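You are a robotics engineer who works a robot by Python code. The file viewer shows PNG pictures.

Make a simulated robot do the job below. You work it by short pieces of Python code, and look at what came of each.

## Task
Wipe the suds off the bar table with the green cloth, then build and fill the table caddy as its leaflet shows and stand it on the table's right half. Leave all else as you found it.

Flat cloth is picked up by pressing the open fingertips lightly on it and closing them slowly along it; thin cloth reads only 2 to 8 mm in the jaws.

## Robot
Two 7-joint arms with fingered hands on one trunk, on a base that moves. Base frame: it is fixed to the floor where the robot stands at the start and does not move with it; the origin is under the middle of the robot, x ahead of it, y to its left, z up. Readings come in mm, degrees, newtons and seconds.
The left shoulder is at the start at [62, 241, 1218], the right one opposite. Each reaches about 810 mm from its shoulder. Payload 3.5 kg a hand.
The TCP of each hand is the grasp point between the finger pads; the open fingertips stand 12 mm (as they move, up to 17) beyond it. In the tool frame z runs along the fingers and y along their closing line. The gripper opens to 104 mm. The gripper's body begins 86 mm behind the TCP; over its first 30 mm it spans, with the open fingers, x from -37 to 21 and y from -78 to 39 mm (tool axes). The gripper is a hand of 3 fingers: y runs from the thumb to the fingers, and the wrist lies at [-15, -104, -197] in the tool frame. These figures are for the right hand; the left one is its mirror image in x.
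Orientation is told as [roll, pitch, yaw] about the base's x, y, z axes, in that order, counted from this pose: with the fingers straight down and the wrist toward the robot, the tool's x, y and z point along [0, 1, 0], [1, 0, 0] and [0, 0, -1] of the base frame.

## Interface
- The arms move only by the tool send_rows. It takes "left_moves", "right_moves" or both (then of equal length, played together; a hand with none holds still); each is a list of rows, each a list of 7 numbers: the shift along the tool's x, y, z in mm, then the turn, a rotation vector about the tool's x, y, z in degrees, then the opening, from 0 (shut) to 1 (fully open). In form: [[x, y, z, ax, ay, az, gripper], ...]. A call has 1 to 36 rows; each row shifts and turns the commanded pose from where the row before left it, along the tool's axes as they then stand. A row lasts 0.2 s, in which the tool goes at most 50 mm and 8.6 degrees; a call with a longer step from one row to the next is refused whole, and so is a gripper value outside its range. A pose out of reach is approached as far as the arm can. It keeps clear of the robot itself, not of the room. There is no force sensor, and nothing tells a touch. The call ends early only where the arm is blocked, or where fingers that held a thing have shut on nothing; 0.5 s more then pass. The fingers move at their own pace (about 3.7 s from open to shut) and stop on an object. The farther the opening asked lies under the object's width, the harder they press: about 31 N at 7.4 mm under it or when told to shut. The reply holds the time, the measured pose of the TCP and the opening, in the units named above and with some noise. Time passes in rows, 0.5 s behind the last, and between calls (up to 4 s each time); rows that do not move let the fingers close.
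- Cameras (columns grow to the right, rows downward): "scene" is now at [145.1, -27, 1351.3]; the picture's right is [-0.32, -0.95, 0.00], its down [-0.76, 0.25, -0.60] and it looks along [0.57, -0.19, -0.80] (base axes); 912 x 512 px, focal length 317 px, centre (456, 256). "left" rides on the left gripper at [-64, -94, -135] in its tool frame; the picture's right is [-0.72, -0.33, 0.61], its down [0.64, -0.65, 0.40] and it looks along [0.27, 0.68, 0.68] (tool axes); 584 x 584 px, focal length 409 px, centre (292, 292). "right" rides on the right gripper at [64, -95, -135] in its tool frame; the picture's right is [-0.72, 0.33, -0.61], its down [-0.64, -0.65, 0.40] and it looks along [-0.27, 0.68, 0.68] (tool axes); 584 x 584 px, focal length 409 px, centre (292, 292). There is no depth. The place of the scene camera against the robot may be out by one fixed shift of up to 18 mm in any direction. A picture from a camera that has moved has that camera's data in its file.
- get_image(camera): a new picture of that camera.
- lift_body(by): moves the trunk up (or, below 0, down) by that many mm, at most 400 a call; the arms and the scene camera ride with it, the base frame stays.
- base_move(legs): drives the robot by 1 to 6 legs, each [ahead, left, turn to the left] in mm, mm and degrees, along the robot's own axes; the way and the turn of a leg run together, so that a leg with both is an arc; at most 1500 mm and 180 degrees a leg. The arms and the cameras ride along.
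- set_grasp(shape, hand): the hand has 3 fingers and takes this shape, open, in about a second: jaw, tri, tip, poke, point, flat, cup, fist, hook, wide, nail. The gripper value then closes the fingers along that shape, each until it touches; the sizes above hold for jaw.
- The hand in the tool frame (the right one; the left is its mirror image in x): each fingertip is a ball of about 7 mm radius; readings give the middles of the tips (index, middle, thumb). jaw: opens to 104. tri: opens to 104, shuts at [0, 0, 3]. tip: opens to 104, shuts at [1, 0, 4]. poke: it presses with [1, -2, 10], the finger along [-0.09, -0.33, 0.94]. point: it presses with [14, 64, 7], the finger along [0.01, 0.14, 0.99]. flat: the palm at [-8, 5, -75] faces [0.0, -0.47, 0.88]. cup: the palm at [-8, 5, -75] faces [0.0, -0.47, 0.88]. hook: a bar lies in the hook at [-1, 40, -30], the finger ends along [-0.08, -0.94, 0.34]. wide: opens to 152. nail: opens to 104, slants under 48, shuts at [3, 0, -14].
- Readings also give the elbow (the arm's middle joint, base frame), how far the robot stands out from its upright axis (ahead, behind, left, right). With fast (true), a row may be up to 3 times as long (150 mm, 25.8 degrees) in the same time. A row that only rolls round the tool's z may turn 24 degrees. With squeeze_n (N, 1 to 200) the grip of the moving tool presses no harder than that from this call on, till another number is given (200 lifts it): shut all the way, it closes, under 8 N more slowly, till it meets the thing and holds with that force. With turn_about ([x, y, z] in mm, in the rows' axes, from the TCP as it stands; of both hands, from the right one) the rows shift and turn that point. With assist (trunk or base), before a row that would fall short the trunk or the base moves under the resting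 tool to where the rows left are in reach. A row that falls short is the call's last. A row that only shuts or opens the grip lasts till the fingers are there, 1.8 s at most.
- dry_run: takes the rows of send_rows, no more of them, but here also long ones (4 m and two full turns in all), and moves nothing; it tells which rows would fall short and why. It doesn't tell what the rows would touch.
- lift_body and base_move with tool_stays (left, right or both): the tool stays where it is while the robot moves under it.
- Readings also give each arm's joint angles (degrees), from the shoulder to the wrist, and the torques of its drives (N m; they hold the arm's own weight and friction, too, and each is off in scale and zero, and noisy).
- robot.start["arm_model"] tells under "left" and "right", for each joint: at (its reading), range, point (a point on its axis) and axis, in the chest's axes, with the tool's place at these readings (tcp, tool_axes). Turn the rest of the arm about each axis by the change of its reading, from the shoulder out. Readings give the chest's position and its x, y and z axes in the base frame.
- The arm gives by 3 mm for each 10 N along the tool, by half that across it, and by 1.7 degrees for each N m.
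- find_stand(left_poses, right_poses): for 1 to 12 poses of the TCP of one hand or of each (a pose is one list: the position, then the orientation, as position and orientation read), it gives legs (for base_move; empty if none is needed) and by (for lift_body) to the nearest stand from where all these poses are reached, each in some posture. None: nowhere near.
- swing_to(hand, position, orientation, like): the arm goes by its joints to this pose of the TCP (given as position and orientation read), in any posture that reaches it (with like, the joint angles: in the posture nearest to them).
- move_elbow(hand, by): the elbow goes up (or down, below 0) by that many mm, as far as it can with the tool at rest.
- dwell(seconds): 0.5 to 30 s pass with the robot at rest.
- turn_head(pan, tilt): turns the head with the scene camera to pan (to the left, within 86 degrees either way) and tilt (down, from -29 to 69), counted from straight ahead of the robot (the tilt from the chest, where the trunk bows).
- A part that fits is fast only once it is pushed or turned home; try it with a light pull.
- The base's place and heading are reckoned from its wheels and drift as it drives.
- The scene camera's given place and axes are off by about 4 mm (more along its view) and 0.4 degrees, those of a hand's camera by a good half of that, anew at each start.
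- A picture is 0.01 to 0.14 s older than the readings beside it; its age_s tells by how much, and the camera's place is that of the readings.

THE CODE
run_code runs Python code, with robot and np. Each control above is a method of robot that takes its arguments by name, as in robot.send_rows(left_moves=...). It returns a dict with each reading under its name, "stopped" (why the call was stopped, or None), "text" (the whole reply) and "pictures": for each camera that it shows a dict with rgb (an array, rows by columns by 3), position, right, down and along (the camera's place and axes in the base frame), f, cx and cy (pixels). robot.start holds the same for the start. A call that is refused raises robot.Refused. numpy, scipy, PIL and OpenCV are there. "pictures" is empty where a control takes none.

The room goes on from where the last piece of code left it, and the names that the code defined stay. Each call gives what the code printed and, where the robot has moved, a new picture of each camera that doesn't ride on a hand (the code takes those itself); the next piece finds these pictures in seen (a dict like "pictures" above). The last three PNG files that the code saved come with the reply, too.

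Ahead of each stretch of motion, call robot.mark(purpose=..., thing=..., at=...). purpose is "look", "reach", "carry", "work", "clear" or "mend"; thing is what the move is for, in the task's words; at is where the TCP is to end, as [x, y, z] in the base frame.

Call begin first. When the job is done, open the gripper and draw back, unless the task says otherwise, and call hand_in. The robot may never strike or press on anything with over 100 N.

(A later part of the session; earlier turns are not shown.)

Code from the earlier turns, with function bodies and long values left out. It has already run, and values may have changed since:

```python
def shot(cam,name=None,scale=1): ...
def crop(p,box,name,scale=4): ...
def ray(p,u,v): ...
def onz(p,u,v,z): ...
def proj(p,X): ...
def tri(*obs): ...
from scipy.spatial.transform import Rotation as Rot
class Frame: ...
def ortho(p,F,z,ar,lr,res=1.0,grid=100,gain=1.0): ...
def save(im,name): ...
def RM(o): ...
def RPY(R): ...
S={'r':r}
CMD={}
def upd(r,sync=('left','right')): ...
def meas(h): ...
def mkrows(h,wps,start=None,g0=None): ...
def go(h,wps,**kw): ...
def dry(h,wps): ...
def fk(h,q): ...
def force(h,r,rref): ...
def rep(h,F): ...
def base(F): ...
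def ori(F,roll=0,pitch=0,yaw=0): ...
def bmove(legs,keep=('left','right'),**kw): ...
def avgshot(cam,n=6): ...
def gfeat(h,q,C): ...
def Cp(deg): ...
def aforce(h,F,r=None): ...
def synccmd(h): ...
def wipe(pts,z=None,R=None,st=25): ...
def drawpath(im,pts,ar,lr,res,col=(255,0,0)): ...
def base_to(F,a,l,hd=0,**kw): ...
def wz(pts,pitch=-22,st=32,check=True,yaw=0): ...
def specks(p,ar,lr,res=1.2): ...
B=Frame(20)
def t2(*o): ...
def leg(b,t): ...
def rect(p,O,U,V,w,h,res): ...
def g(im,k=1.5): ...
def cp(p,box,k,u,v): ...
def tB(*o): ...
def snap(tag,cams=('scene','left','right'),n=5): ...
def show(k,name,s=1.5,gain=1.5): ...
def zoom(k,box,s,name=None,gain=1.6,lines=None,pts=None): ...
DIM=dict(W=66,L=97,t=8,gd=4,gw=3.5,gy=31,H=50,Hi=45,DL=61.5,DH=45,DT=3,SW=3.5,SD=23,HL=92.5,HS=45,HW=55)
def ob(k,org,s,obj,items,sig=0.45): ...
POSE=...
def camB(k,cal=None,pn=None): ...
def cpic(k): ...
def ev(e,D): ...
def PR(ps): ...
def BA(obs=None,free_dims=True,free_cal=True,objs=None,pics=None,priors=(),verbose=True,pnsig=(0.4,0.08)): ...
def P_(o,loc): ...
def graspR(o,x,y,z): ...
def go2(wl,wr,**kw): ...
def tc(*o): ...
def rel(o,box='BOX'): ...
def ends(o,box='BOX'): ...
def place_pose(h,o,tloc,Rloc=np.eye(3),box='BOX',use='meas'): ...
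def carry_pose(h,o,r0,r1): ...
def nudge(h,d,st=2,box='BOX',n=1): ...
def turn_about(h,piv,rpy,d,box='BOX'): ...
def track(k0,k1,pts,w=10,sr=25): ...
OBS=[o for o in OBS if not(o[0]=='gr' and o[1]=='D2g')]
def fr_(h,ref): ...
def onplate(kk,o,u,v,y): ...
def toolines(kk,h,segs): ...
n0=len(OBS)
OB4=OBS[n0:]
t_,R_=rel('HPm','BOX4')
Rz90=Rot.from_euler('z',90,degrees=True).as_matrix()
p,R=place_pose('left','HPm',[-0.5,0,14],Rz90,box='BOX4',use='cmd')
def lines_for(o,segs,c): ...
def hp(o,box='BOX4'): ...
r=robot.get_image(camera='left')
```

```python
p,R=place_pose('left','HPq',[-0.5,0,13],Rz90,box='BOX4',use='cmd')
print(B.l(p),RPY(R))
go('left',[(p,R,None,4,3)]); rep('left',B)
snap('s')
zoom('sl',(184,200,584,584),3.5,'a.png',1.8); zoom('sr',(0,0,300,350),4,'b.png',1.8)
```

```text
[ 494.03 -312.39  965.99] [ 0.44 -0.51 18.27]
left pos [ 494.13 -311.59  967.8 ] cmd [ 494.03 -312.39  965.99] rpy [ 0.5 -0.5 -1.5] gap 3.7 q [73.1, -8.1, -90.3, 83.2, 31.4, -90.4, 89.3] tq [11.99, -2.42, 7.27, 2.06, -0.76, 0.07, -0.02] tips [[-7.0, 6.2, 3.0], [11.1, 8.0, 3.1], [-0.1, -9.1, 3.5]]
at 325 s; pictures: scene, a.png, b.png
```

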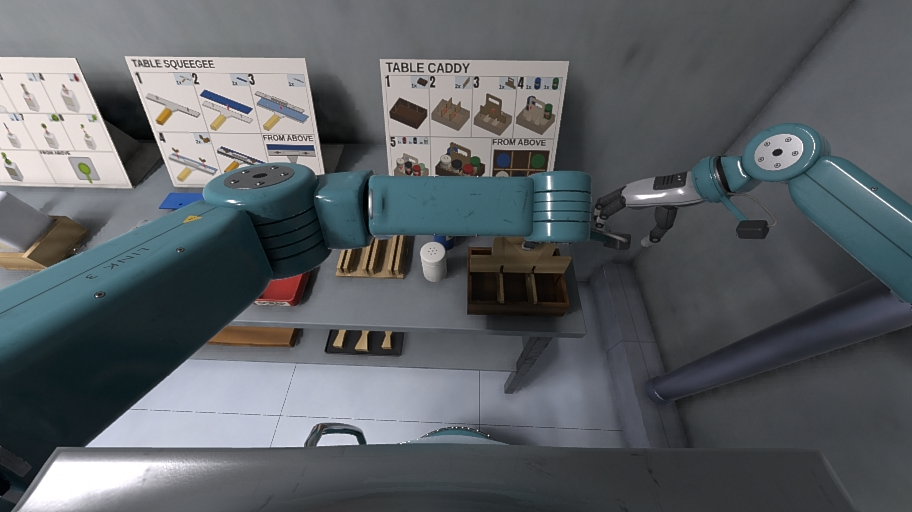

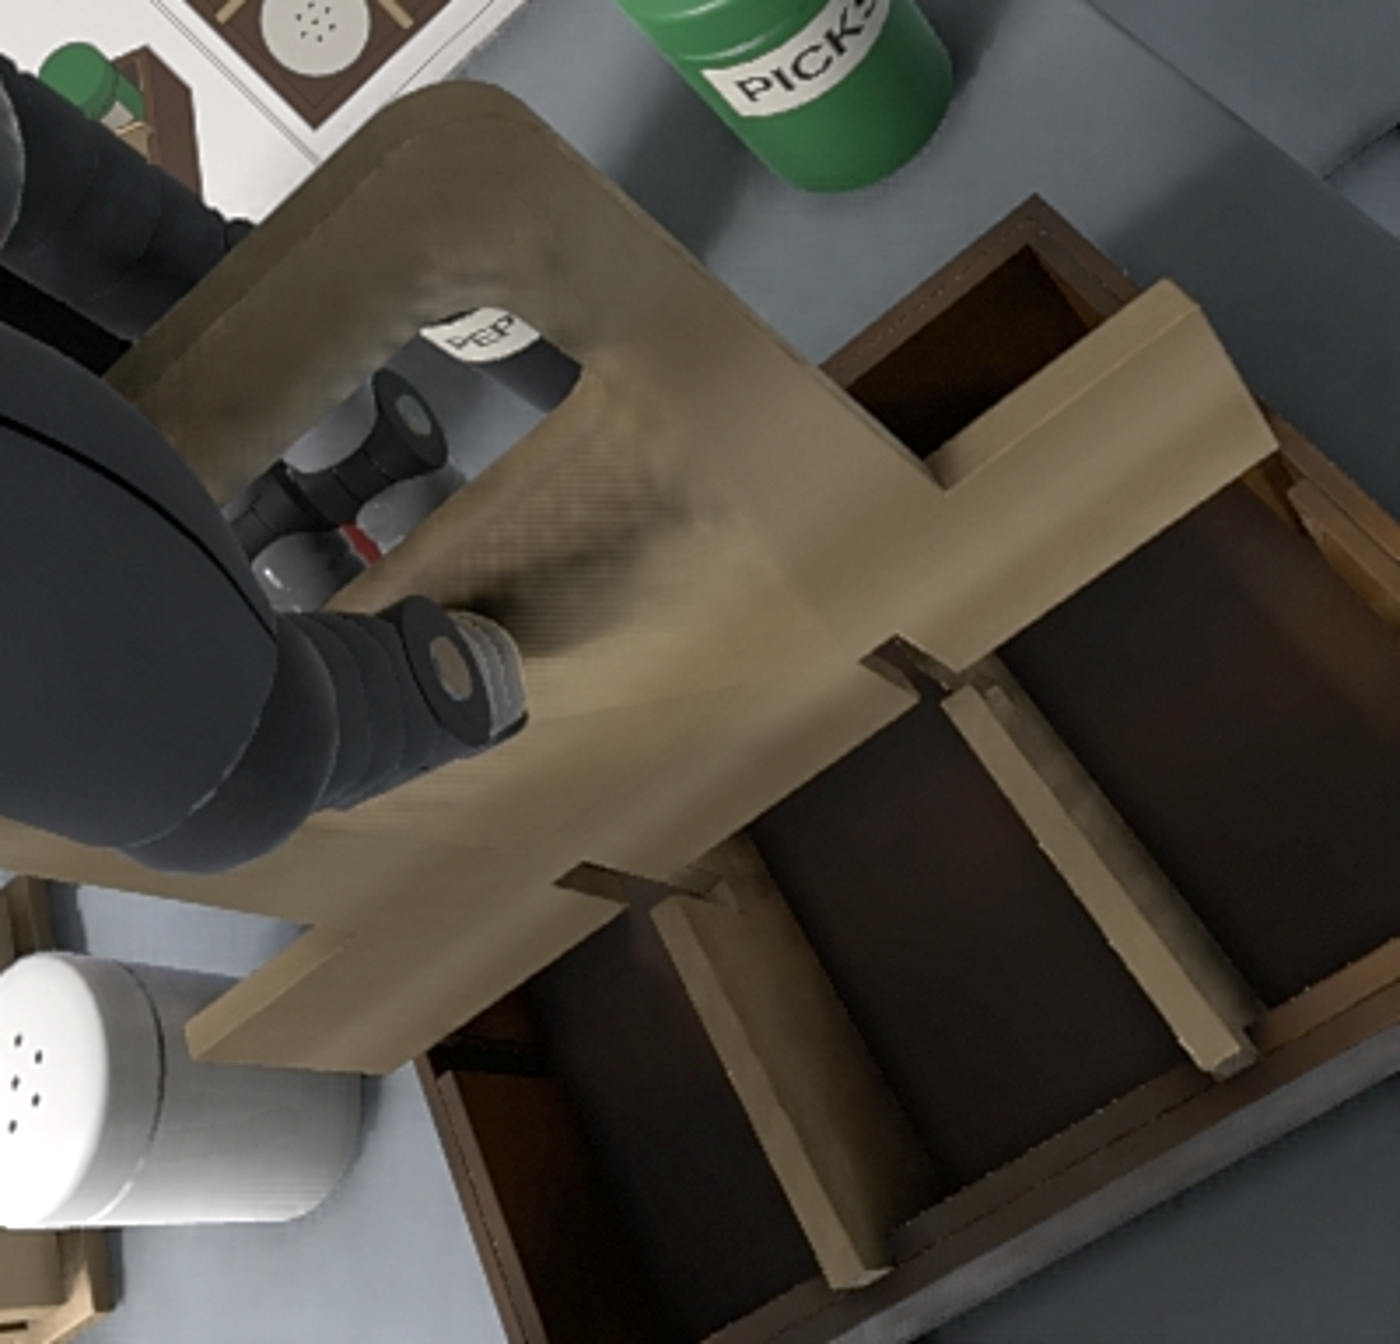

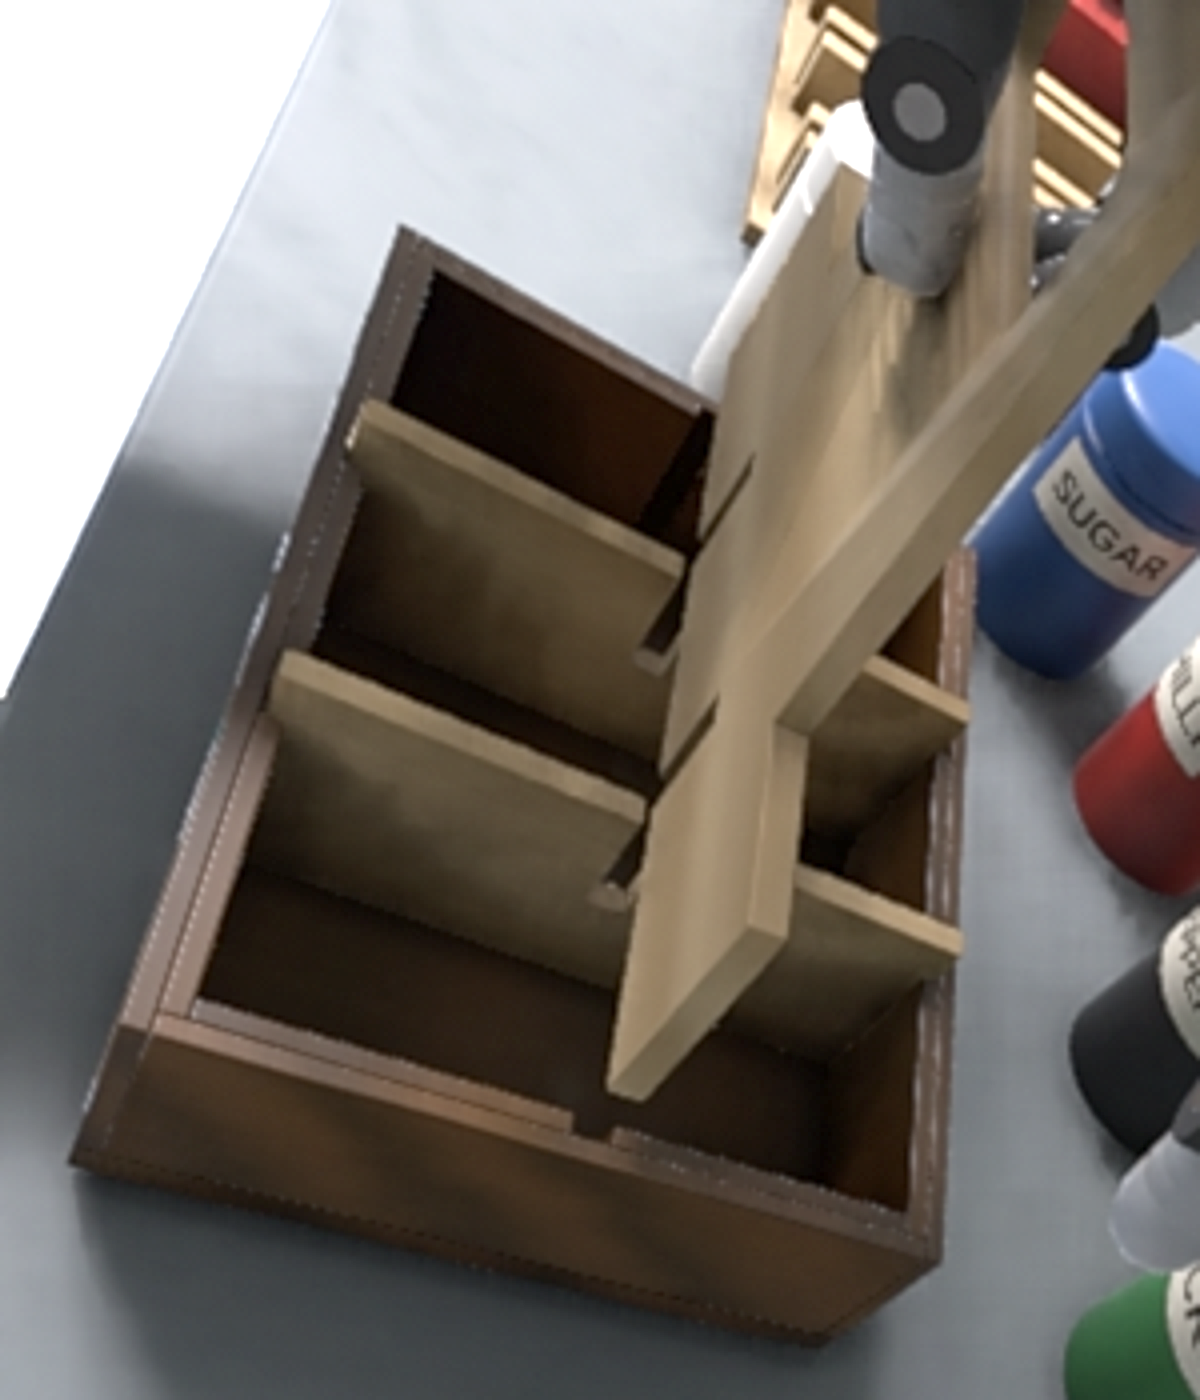

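```python
POSE['HPs']=np.array([*P_('BOX4',[-0.5,0,13]),0,0,88.42])
HPL=[('-HL,DT,0',1282,445),('-HL,DT,HS',1196,306),('-HL,-DT,HS',1167,279),('-HW,DT,HS',948,490),('-HW,-DT,HS',924,462),('HL,DT,0',391,1076),('HL,DT,HS',196,1060),('HL,-DT,HS',184,1025),('HW,DT,HS',359,934),('-gy-SW,DT,0',958,674),('-gy+SW,DT,0',921,699),('gy+SW,DT,0',628,905)]
BXR=[('-W,L,0',401,223),('-W+t,L-t,0',435,270),('-W,-L,0',116,1024),('W,-L,0',941,1262),('-W,-L,-H',66,1163),('W,-L,-H',820,1347),('W,L,0',977,550),('-gw,-L+t,0',575,1112),('gw,-L+t,0',616,1124),('-gw,L-t,0',700,414),('W-t,-L+t,0',906,1212)]
ob('sl',(184,200),3.5,'HPs',HPL)
ob('sl',(184,200),3.5,'BOX4',[('W,-L,0',1035,193),('W-t,-L+t,0',1028,245),('-gw,L-t,0',453,1071),('-gw,L-t+gd,0',437,1080),('-gw,-L+t,0',1286,490),('-gw,-L+t-gd,0',1304,477)])
ob('sr',(0,0),4,'HPs',[('-HL,DT,0',606,1090),('-HL,-DT,0',645,1102),('-HL,DT,HS',746,922),('-HL,-DT,HS',788,936),('-HW,DT,HS',774,719),('-HW,-DT,HS',809,736),('HL,DT,HS',838,165)])
ob('sr',(0,0),4,'BOX4',BXR)
BA(obs=OBS[n0:],free_dims=False,free_cal=False)
hp('HPs')
# divider slot corners in box frame
def tri2(items):
    A=np.zeros((3,3));b=np.zeros(3)
    for k_,org,s_,u,v in items:
        c=cpic(k_); d=c['along']+c['right']*(org[0]+u/s_-c['cx'])/c['f']+c['down']*(org[1]+v/s_-c['cy'])/c['f']; d/=np.linalg.norm(d)
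        M=np.eye(3)-np.outer(d,d); A+=M; b+=M@c['position']
    return np.linalg.solve(A,b)
def inbox(X,box='BOX4'): return PR(POSE[box]).T@(X-POSE[box][:3])
for a,b in [((941,704),(646,800)),((970,684),(641,822)),((650,911),(685,556)),((674,896),(681,574))]:
    print(inbox(tri2([('sl',(184,200),3.5,*a),('sr',(0,0),4,*b)])))
```

```text
rms px 0.5192378459861118
P BOX4 [ 494.85 -311.55  849.83   -0.02   -0.13   -1.48] +- [0.26 0.25 0.26 0.06 0.08 0.05]
P HPm [ 491.23 -309.08  875.75    1.76   -0.97   86.46] +- [0.3  0.29 0.32 0.21 0.11 0.08]
P HPq [ 496.35 -314.16  862.48   -1.57    1.36   86.65] +- [0.31 0.29 0.33 0.2  0.12 0.09]
P HPs [ 494.29 -311.53  865.01   -0.      0.28   88.63] +- [0.29 0.3  0.33 0.17 0.11 0.08]
N pl [-0.28  0.1  -0.05 -0.02 -0.13 -0.01] +- [0.34 0.3  0.28 0.06 0.07 0.06]
N pr [ 0.43  0.07  0.15 -0.   -0.02 -0.02] +- [0.33 0.3  0.31 0.05 0.06 0.06]
N ql [0.16 0.34 0.04 0.05 0.05 0.08] +- [0.31 0.33 0.3  0.06 0.06 0.06]
N qr [ 0.33  0.18 -0.07  0.01  0.    0.01] +- [0.32 0.31 0.31 0.05 0.06 0.06]
N sl [ 0.61  1.   -0.31 -0.01  0.12  0.09] +- [0.39 0.39 0.3  0.07 0.08 0.07]
N sr [ 0.42  0.12 -0.03  0.01 -0.01  0.03] +- [0.34 0.3  0.31 0.05 0.06 0.06]
  out ('pr', 'HPm', '-HL,DT,0') [ 0.79 -1.28]
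  out ('ql', 'BOX4', '-gw,-L+t,0') [-0.51  1.78]
  out ('qr', 'HPq', 'HL,DT,HS') [ 0.53 -1.94]
[-0.52 -0.   15.18] [ 0.13  0.26 90.11]
[-93, 0, 0] [ -0.34 -93.    15.6 ]
[93, 0, 0] [-0.71 93.   14.76]
[0, 0, 100] [ -0.3    0.45 115.18]
[ -3.34 -28.47   9.56]
[ -3.67 -34.3   10.19]
[-4.51 33.48 11.33]
[-4.7  28.21 11.29]
at 325 s; pictures: none, as the robot has not moved
```

```python
robot.mark(purpose='work',thing='caddy handle plate',at=[float(x) for x in CMD['left'][0]-[0,0,55]])
ref=S['r']
cp=[(184+u/3.5,200+v/3.5) for u,v in [(1196,306),(948,490),(359,934),(895,634),(580,862)]]
nudge('left',[0.1,0,-21],3,'BOX4'); fr_('left',ref)
snap('t'); print(track('sl','tl',cp,6,10))
zoom('tl',(184,200,584,584),3.5,'a.png',1.8); zoom('tr',(0,0,300,350),4,'b.png',1.8)
```

```text
[ 493.86 -313.2   945.7 ] [ 494.18 -312.4   944.99] F [-0.06  0.25  0.46] [[-7.0, 6.2, 3.0], [11.1, 8.0, 3.1], [-0.1, -9.1, 3.5]]
[[-0.06 -0.1   0.99]
 [-0.11 -0.04  1.  ]
 [ 2.32 -2.08  0.8 ]
 [ 0.48 -0.04  0.98]
 [-0.42  0.65  0.96]]
at 327 s; pictures: scene, a.png, b.png
```

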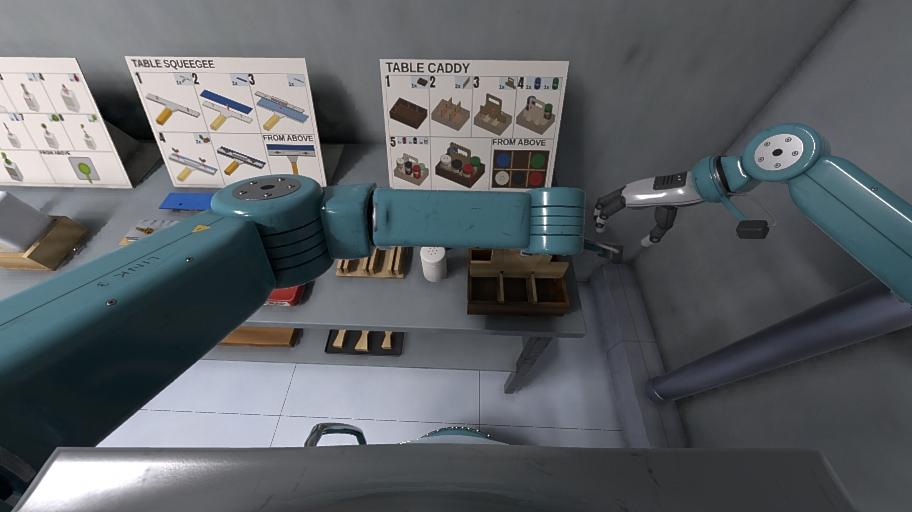

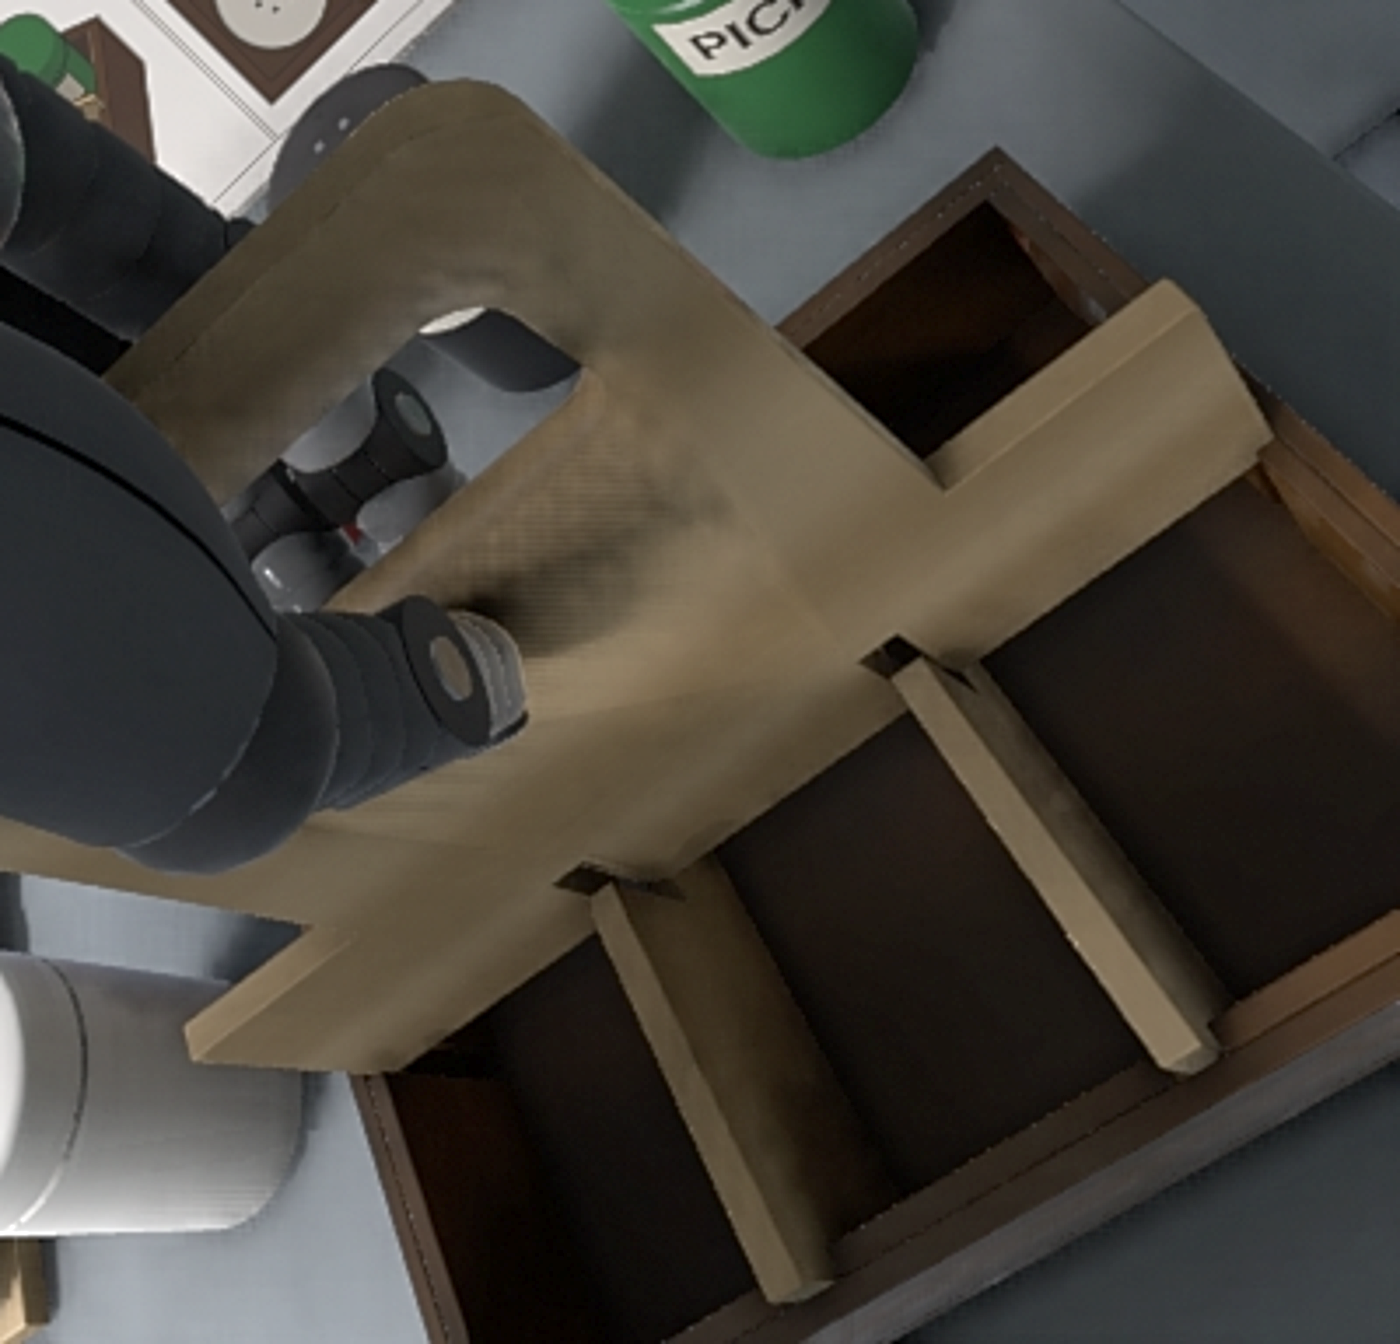

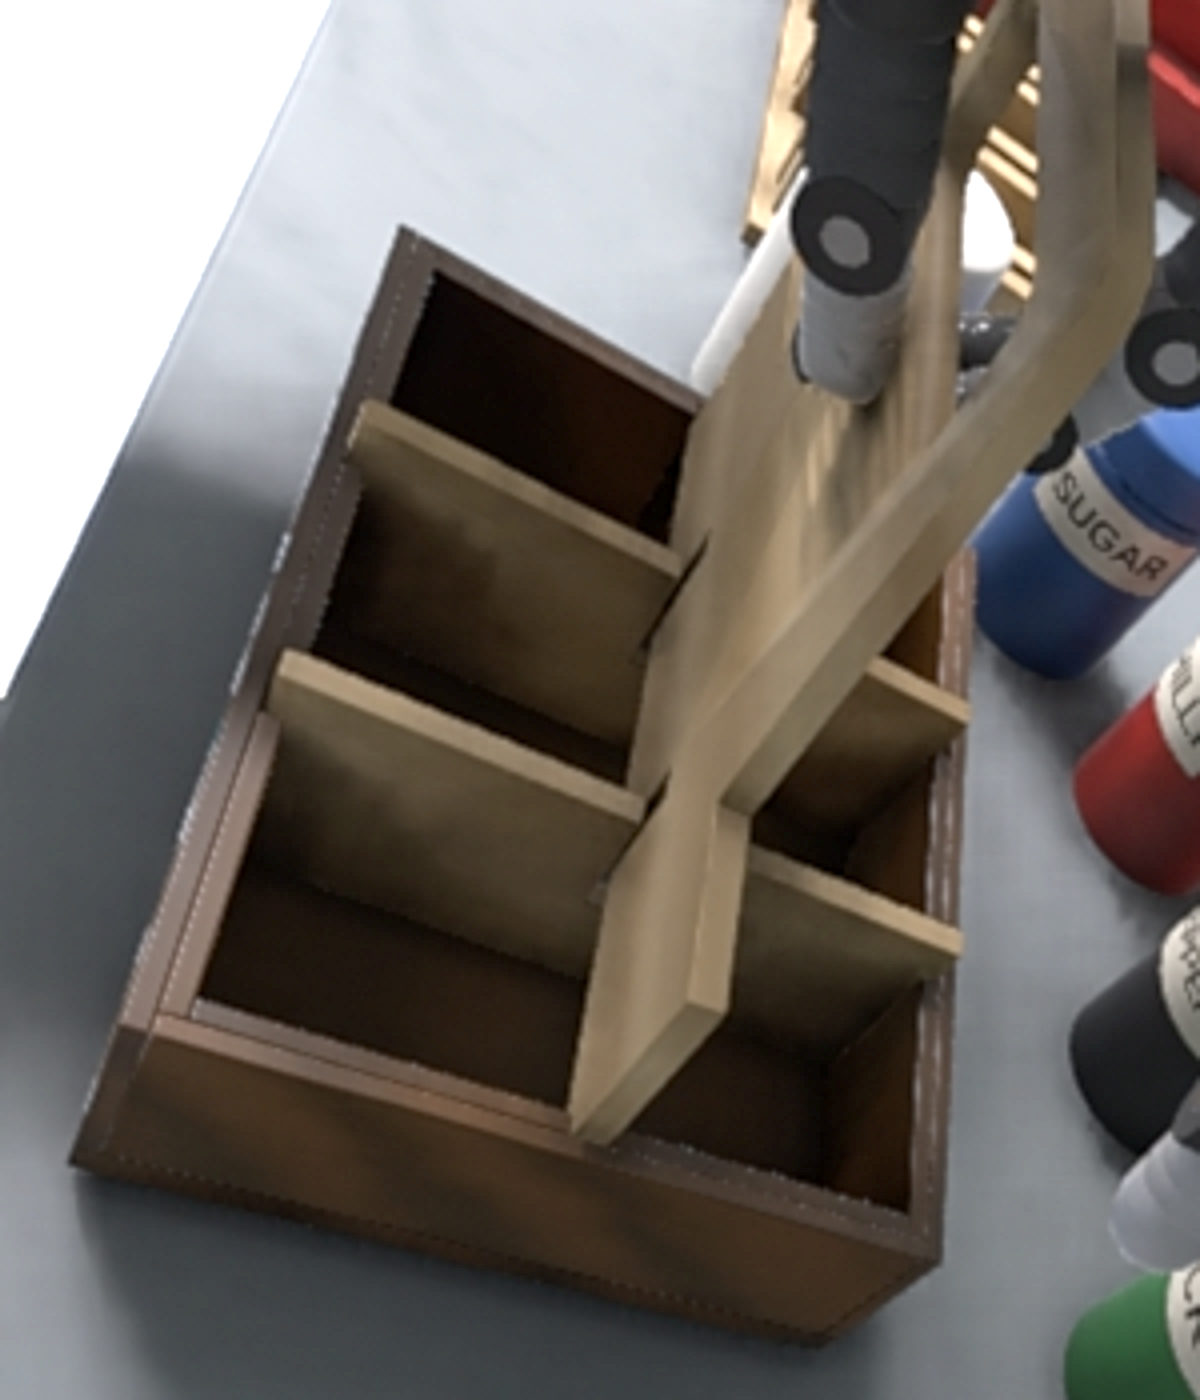

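```python
ref=S['r']
nudge('left',[0,0,-18],4,'BOX4'); f=fr_('left',ref)
if f[2]<4:
    nudge('left',[0,0,-14],4,'BOX4'); f=fr_('left',ref)
if f[2]<4:
    nudge('left',[0,0,-5],2,'BOX4'); f=fr_('left',ref)
snap('u'); print(track('sl','ul',cp,6,10))
zoom('ul',(184,200,584,584),3.5,'a.png',1.8); zoom('ur',(0,0,300,350),4,'b.png',1.8)
```

```text
[ 493.77 -311.99  928.3 ] [ 494.22 -312.41  926.99] F [ 0.47 -0.2  -0.71] [[-7.0, 6.2, 3.0], [11.1, 8.0, 3.1], [-0.1, -9.1, 3.5]]
[ 494.71 -312.34  914.1 ] [ 494.26 -312.42  912.99] F [ 0.82 -0.02 -0.97] [[-7.0, 6.2, 3.0], [11.1, 8.0, 3.1], [-0.1, -9.1, 3.5]]
[ 492.46 -312.37  909.9 ] [ 494.27 -312.42  907.99] F [0.57 0.29 4.55] [[-7.0, 6.2, 3.0], [11.1, 8.0, 3.1], [-0.1, -9.1, 3.5]]
[[ -1.05  -0.92   0.97]
 [ -1.06  -0.38   0.89]
 [ -6.    10.     0.78]
 [  6.22  -4.01   0.76]
 [-10.    -8.33   0.84]]
at 331 s; pictures: scene, a.png, b.png
```

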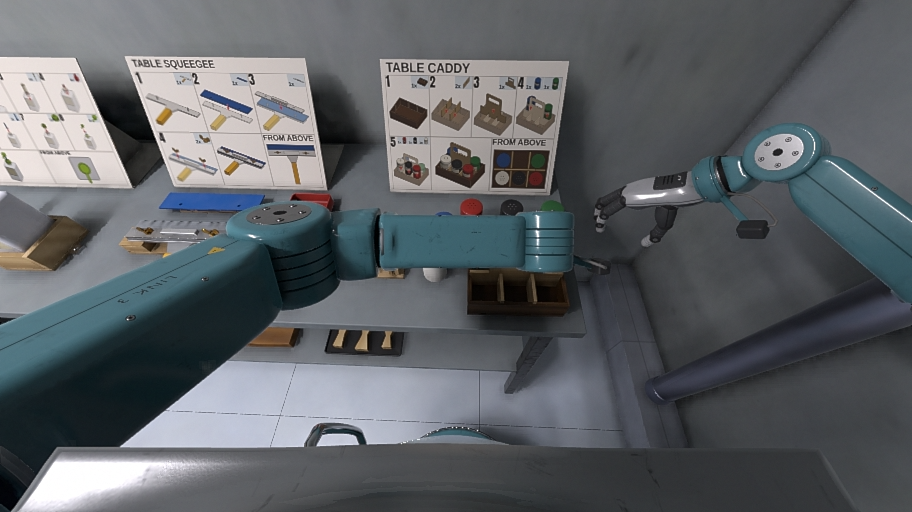

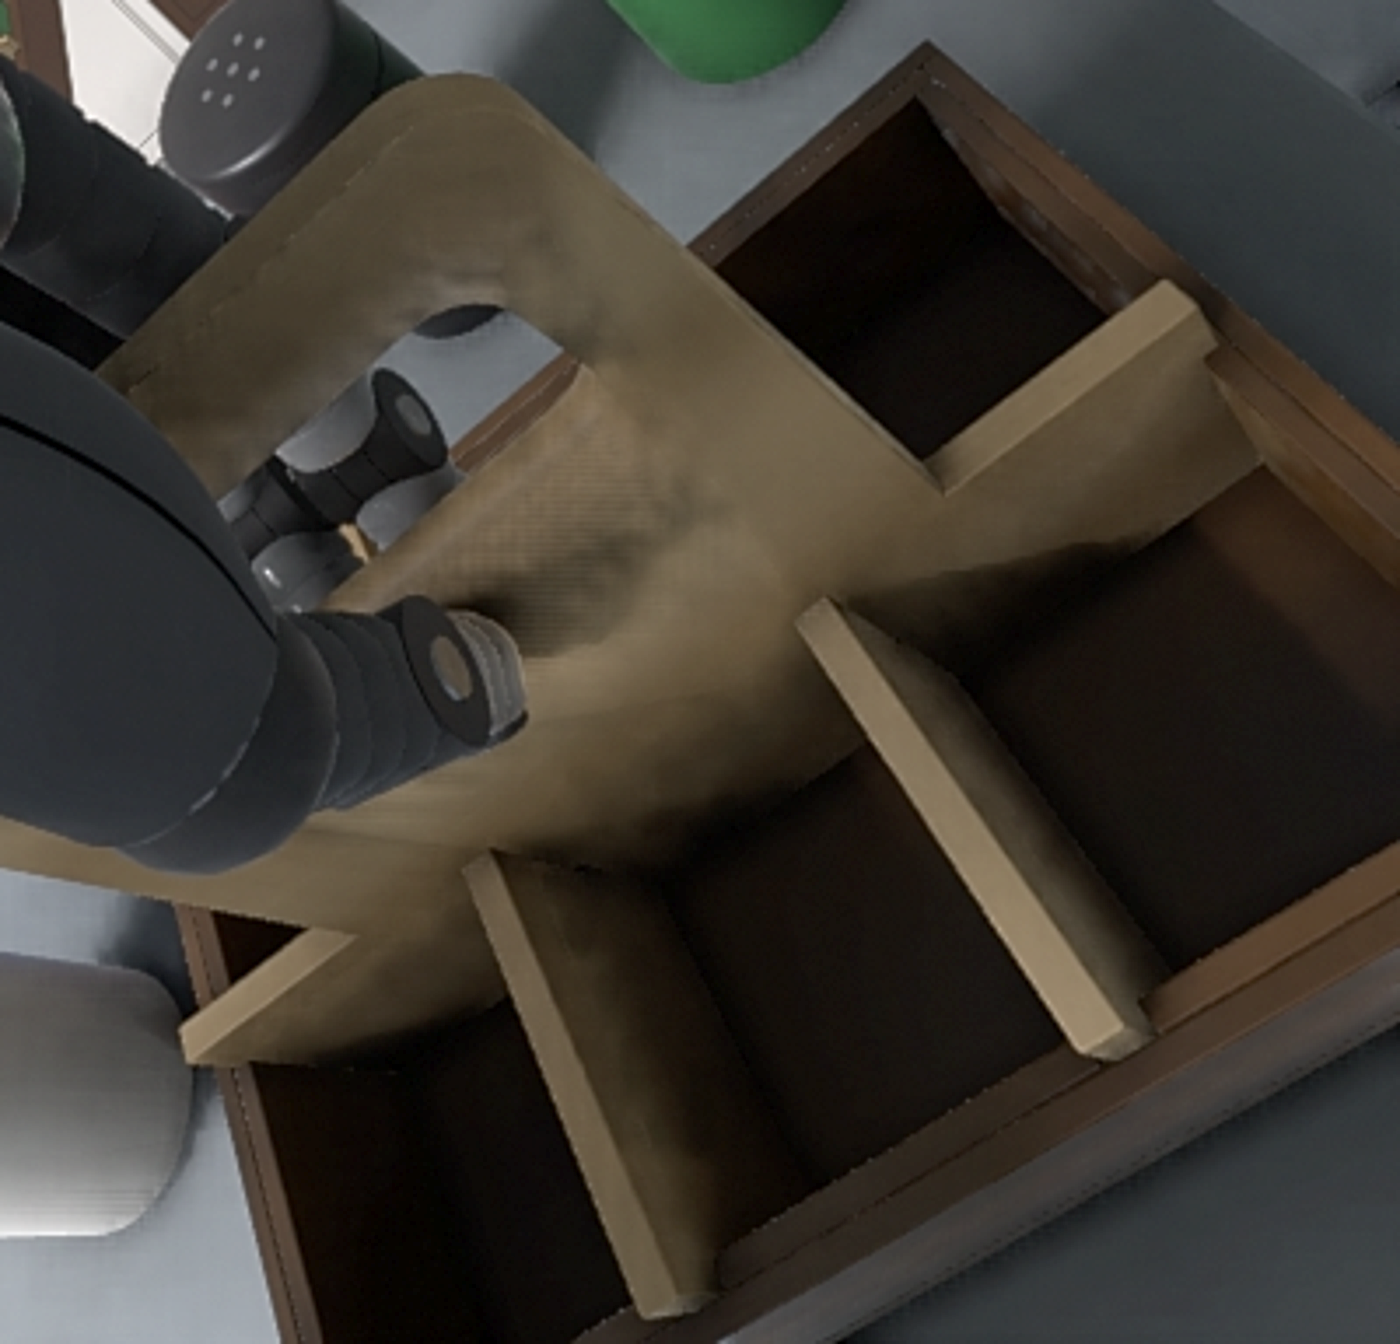

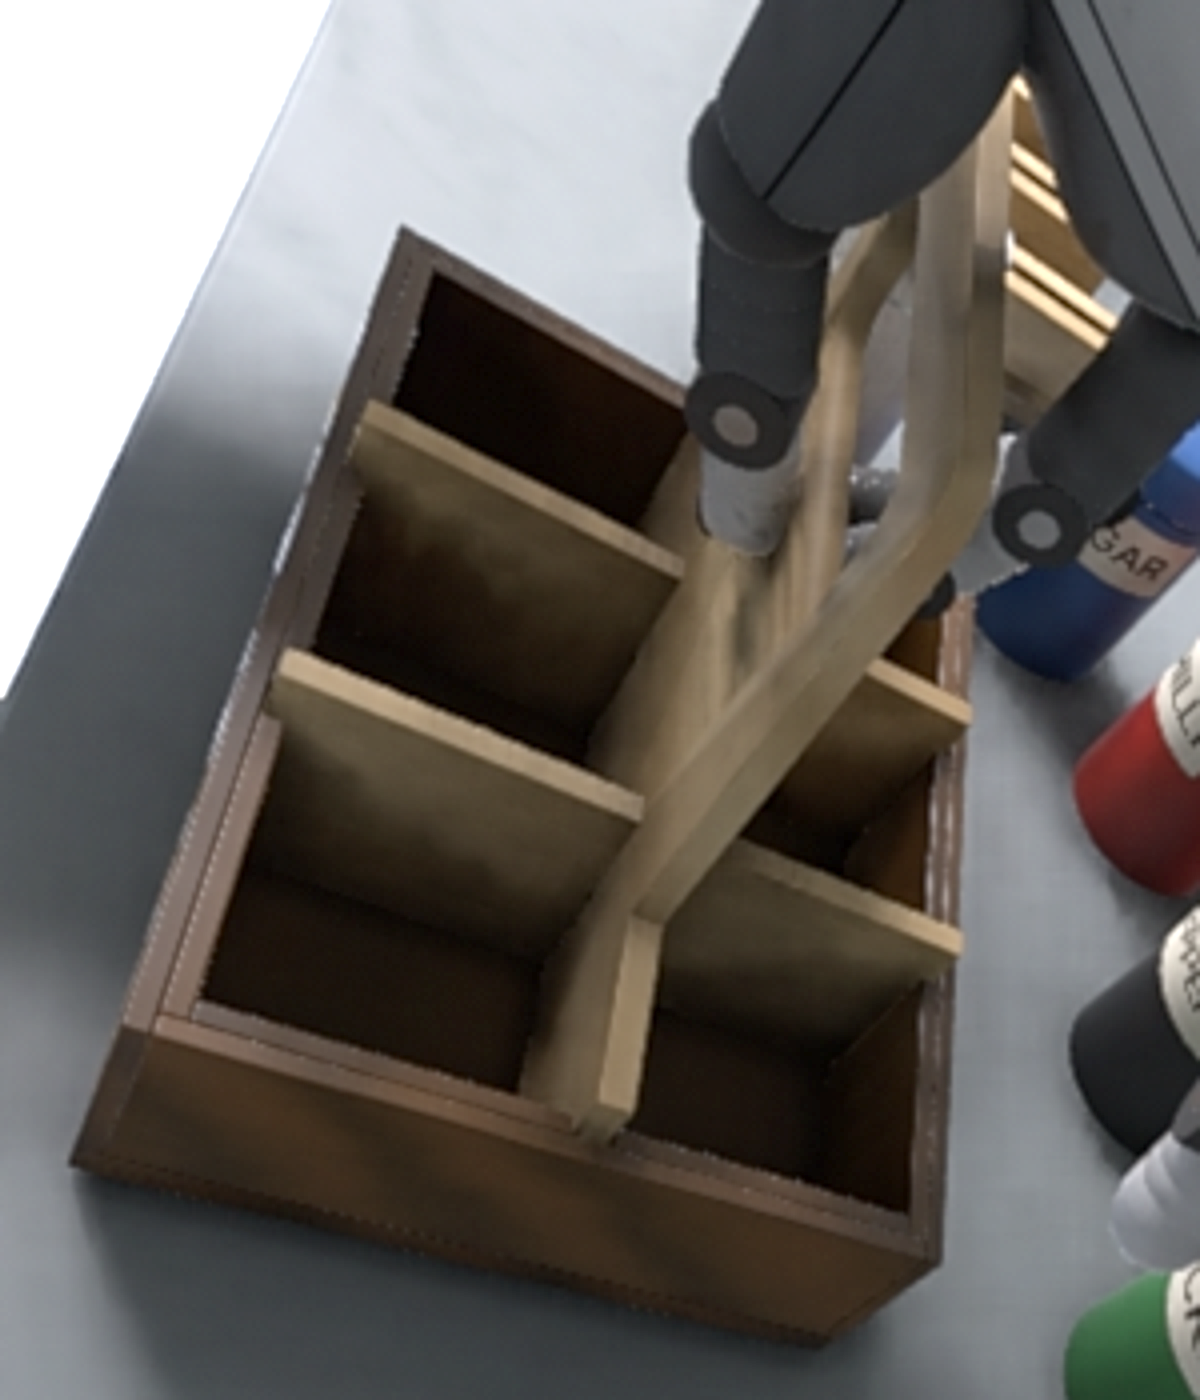

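```python
POSE['HPu']=np.array([*P_('BOX4',[-0.5,0,-40]),0,0,88.42])
ob('ur',(0,0),4,'HPu',[('-HL,DT,HS',597,1103),('-HL,-DT,HS',634,1113),('-HW,DT,HS',630,913),('-HW,-DT,HS',663,925)])
ob('ur',(0,0),4,'BOX4',[x for x in BXR if x[0] not in('W,L,0','-gw,L-t,0')])
ob('ul',(184,200),3.5,'HPu',[('-HL,DT,HS',1194,305),('-HL,-DT,HS',1165,279),('-HW,DT,HS',946,491),('-HW,-DT,HS',922,463),('HL,DT,HS',190,1064),('HL,-DT,HS',179,1029),('HW,DT,HS',357,937)])
ob('ul',(184,200),3.5,'BOX4',[('W,-L,0',926,39),('W-t,-L+t,0',918,99),('-gw,-L+t,0',1205,362)])
BA(obs=OBS[n0:],free_dims=False,free_cal=False,verbose=False); hp('HPu')
for i in range(2):
    nudge('left',[0,0,-3],1.5,'BOX4'); f=fr_('left',ref)
snap('v',('left','right'))
cpr=[(u/4,v/4) for u,v in [(615,1108),(646,918),(116,1024),(941,1262),(401,223),(285,655),(960,945)]]
print(track('ur','vr',cpr,6,8)); print(track('ul','vl',cp[:2],6,10))
```

```text
[ -0.49   0.47 -39.32] [ 0.1  -0.71 90.47]
[-93, 0, 0] [  0.28 -92.52 -40.47]
[93, 0, 0] [ -1.25  93.46 -38.17]
[0, 0, 100] [-0.3  -0.76 60.68]
[ 493.4  -312.71  908.5 ] [ 494.28 -312.42  904.99] F [2.45 0.14 5.37] [[-7.0, 6.2, 3.0], [11.2, 6.5, 2.9], [-0.1, -9.1, 3.5]]
[ 494.56 -313.03  905.9 ] [ 494.29 -312.42  901.99] F [1.32 0.89 7.82] [[-7.0, 6.2, 3.0], [11.2, 6.5, 2.9], [-0.1, -9.1, 3.5]]
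[[0.15 1.14 0.99]
 [0.03 1.43 0.97]
 [0.08 0.23 0.99]
 [0.16 0.25 0.99]
 [0.23 0.22 0.99]
 [0.15 0.19 0.99]
 [0.09 0.13 0.99]]
[[-2.02 -1.85  0.99]
 [-2.09 -1.15  0.94]]
at 332 s; pictures: scene
```

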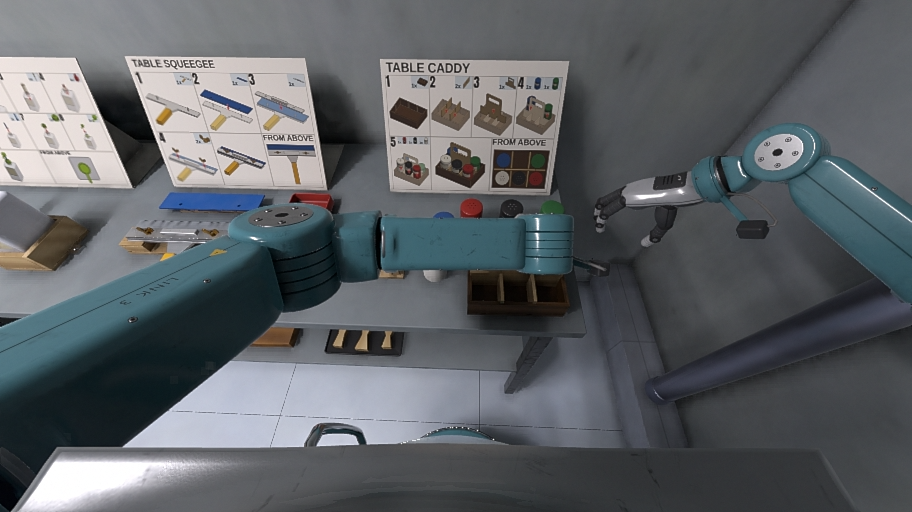

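```python
go('left',[(None,None,0,2,2)],squeeze_n=28); f=fr_('left',ref)
for i in range(2):
    nudge('left',[0,0,-3],1.5,'BOX4'); f=fr_('left',ref)
    if f[2]>22: break
snap('w',('left','right'))
print(track('ur','wr',cpr,6,8)); print(track('ul','wl',cp[:2],6,10))
zoom('wl',(184,200,584,584),3.5,'a.png',1.8); zoom('wr',(0,0,300,350),4,'b.png',1.8)
```

```text
[ 494.15 -313.3   905.7 ] [ 494.29 -312.42  901.99] F [1.2  0.45 6.92] [[-5.3, 6.9, 2.3], [11.2, 6.5, 2.9], [0.0, -8.1, 1.5]]
[ 494.5 -312.9  905.6] [ 494.3  -312.42  898.99] F [-0.22  2.14 11.54] [[-7.6, 6.2, 3.2], [10.4, 7.1, 3.5], [0.0, -8.1, 1.5]]
[ 494.47 -312.99  906.7 ] [ 494.31 -312.42  895.99] F [ 0.35  2.28 16.58] [[-5.7, 6.3, 3.3], [10.4, 7.1, 3.5], [0.0, -8.1, 1.5]]
[[0.68 2.17 0.98]
 [0.37 2.4  0.96]
 [0.43 1.32 0.96]
 [0.4  1.08 0.98]
 [0.73 1.04 0.99]
 [0.71 1.18 0.98]
 [0.43 1.07 0.98]]
[[-2.09 -2.04  1.  ]
 [-2.94 -1.19  0.97]]
at 334 s; pictures: scene, a.png, b.png
```

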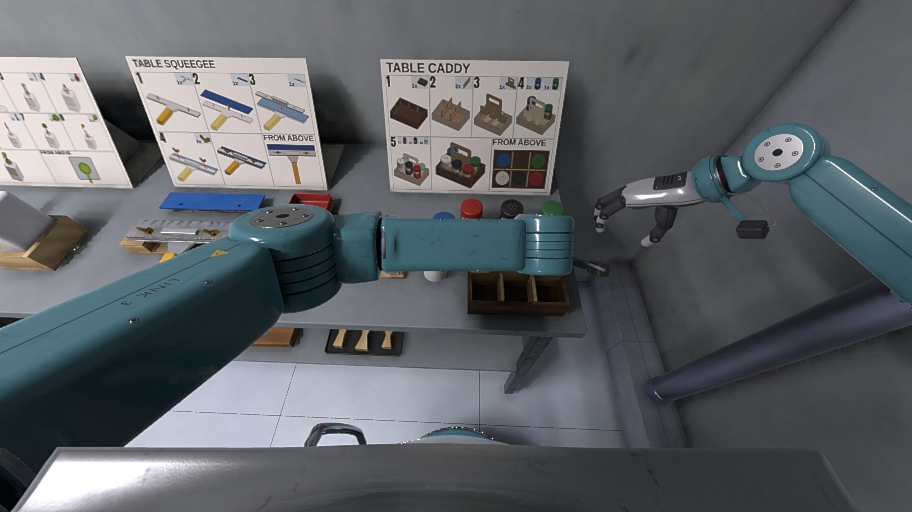

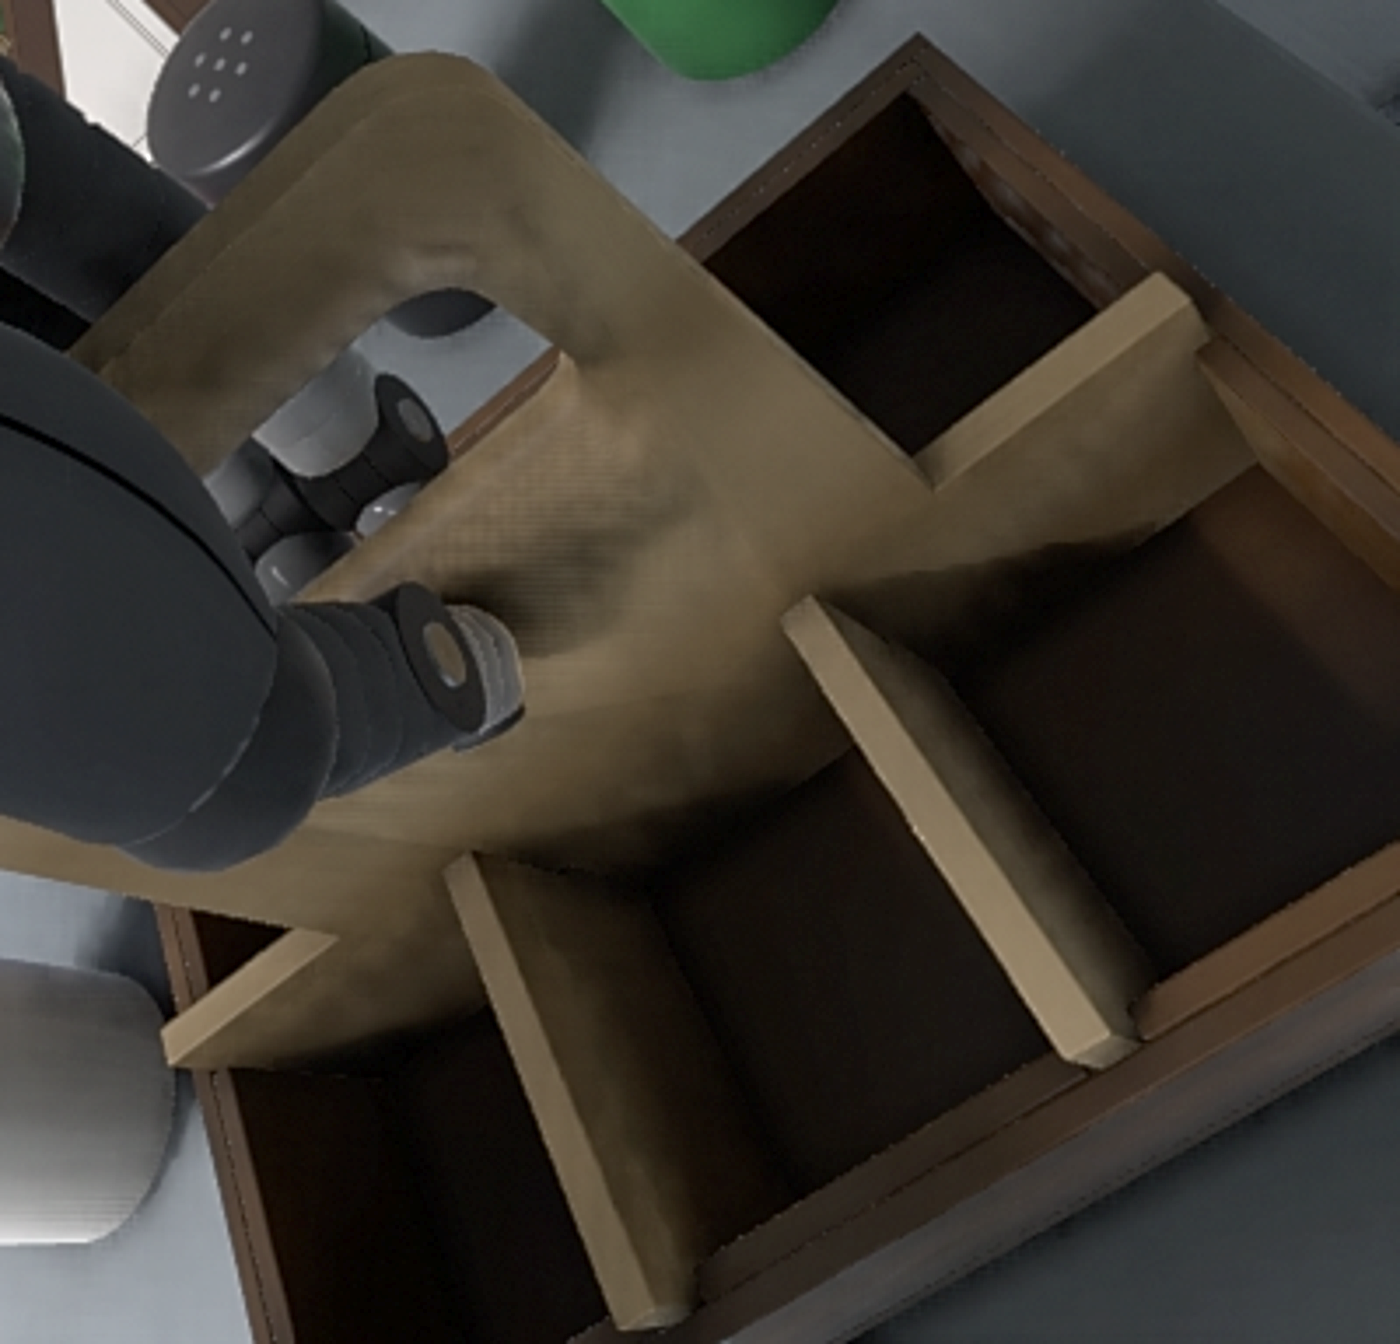

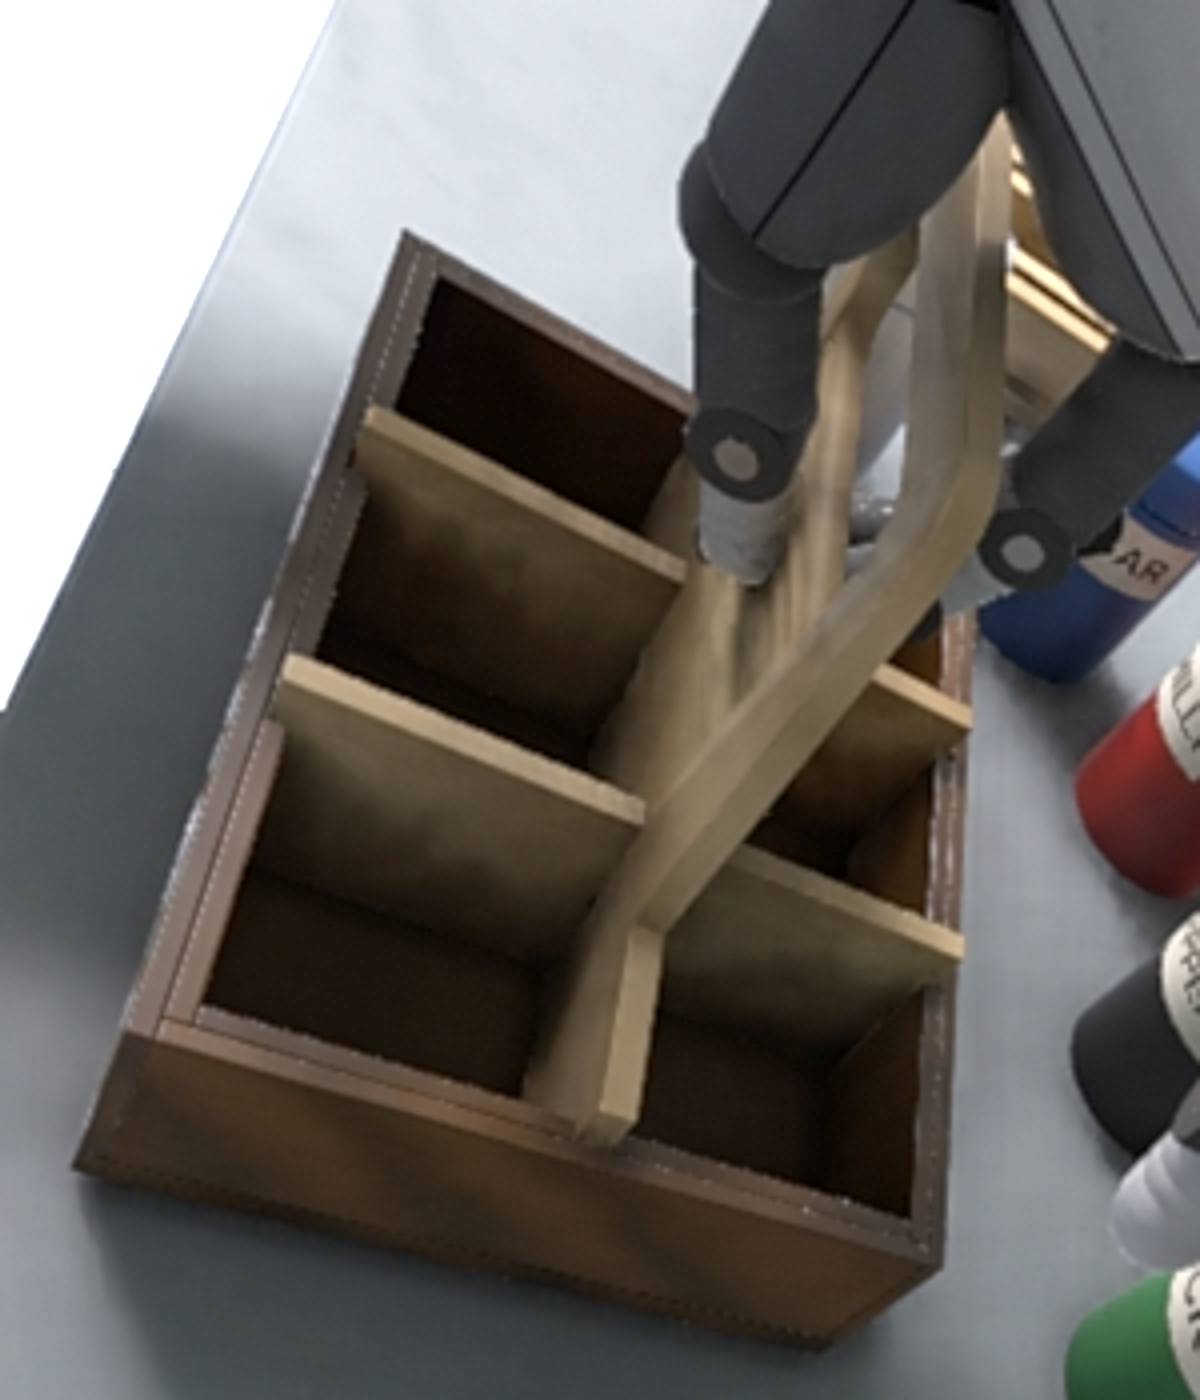

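```python
nudge('left',[0,0,15],2.5,'BOX4'); f=fr_('left',ref)
snap('x',('left','right'))
cpr2=cpr+[(1110/4,830/4),(1080/4,1040/4)]
print(track('ur','xr',cpr2,6,12)); 
zoom('xl',(184,200,584,584),3.5,'a.png',1.8); zoom('xr',(0,0,300,350),4,'b.png',1.8)
```

```text
[ 494.09 -310.83  909.5 ] [ 494.26 -312.42  910.99] F [ 1.86 -0.8  -5.31] [[-4.8, 7.5, 3.4], [10.9, 6.6, 4.3], [0.0, -8.1, 1.5]]
[[-1.36 -4.58  0.97]
 [-1.07 -4.78  0.97]
 [-2.46 -7.82  0.89]
 [-2.7  -4.01  0.99]
 [-0.79 -9.01  0.99]
 [-1.35 -8.44  0.97]
 [-1.8  -4.    0.99]
 [-0.24  0.    0.99]
 [-0.26 -0.15  1.  ]]
at 335 s; pictures: scene, a.png, b.png
```

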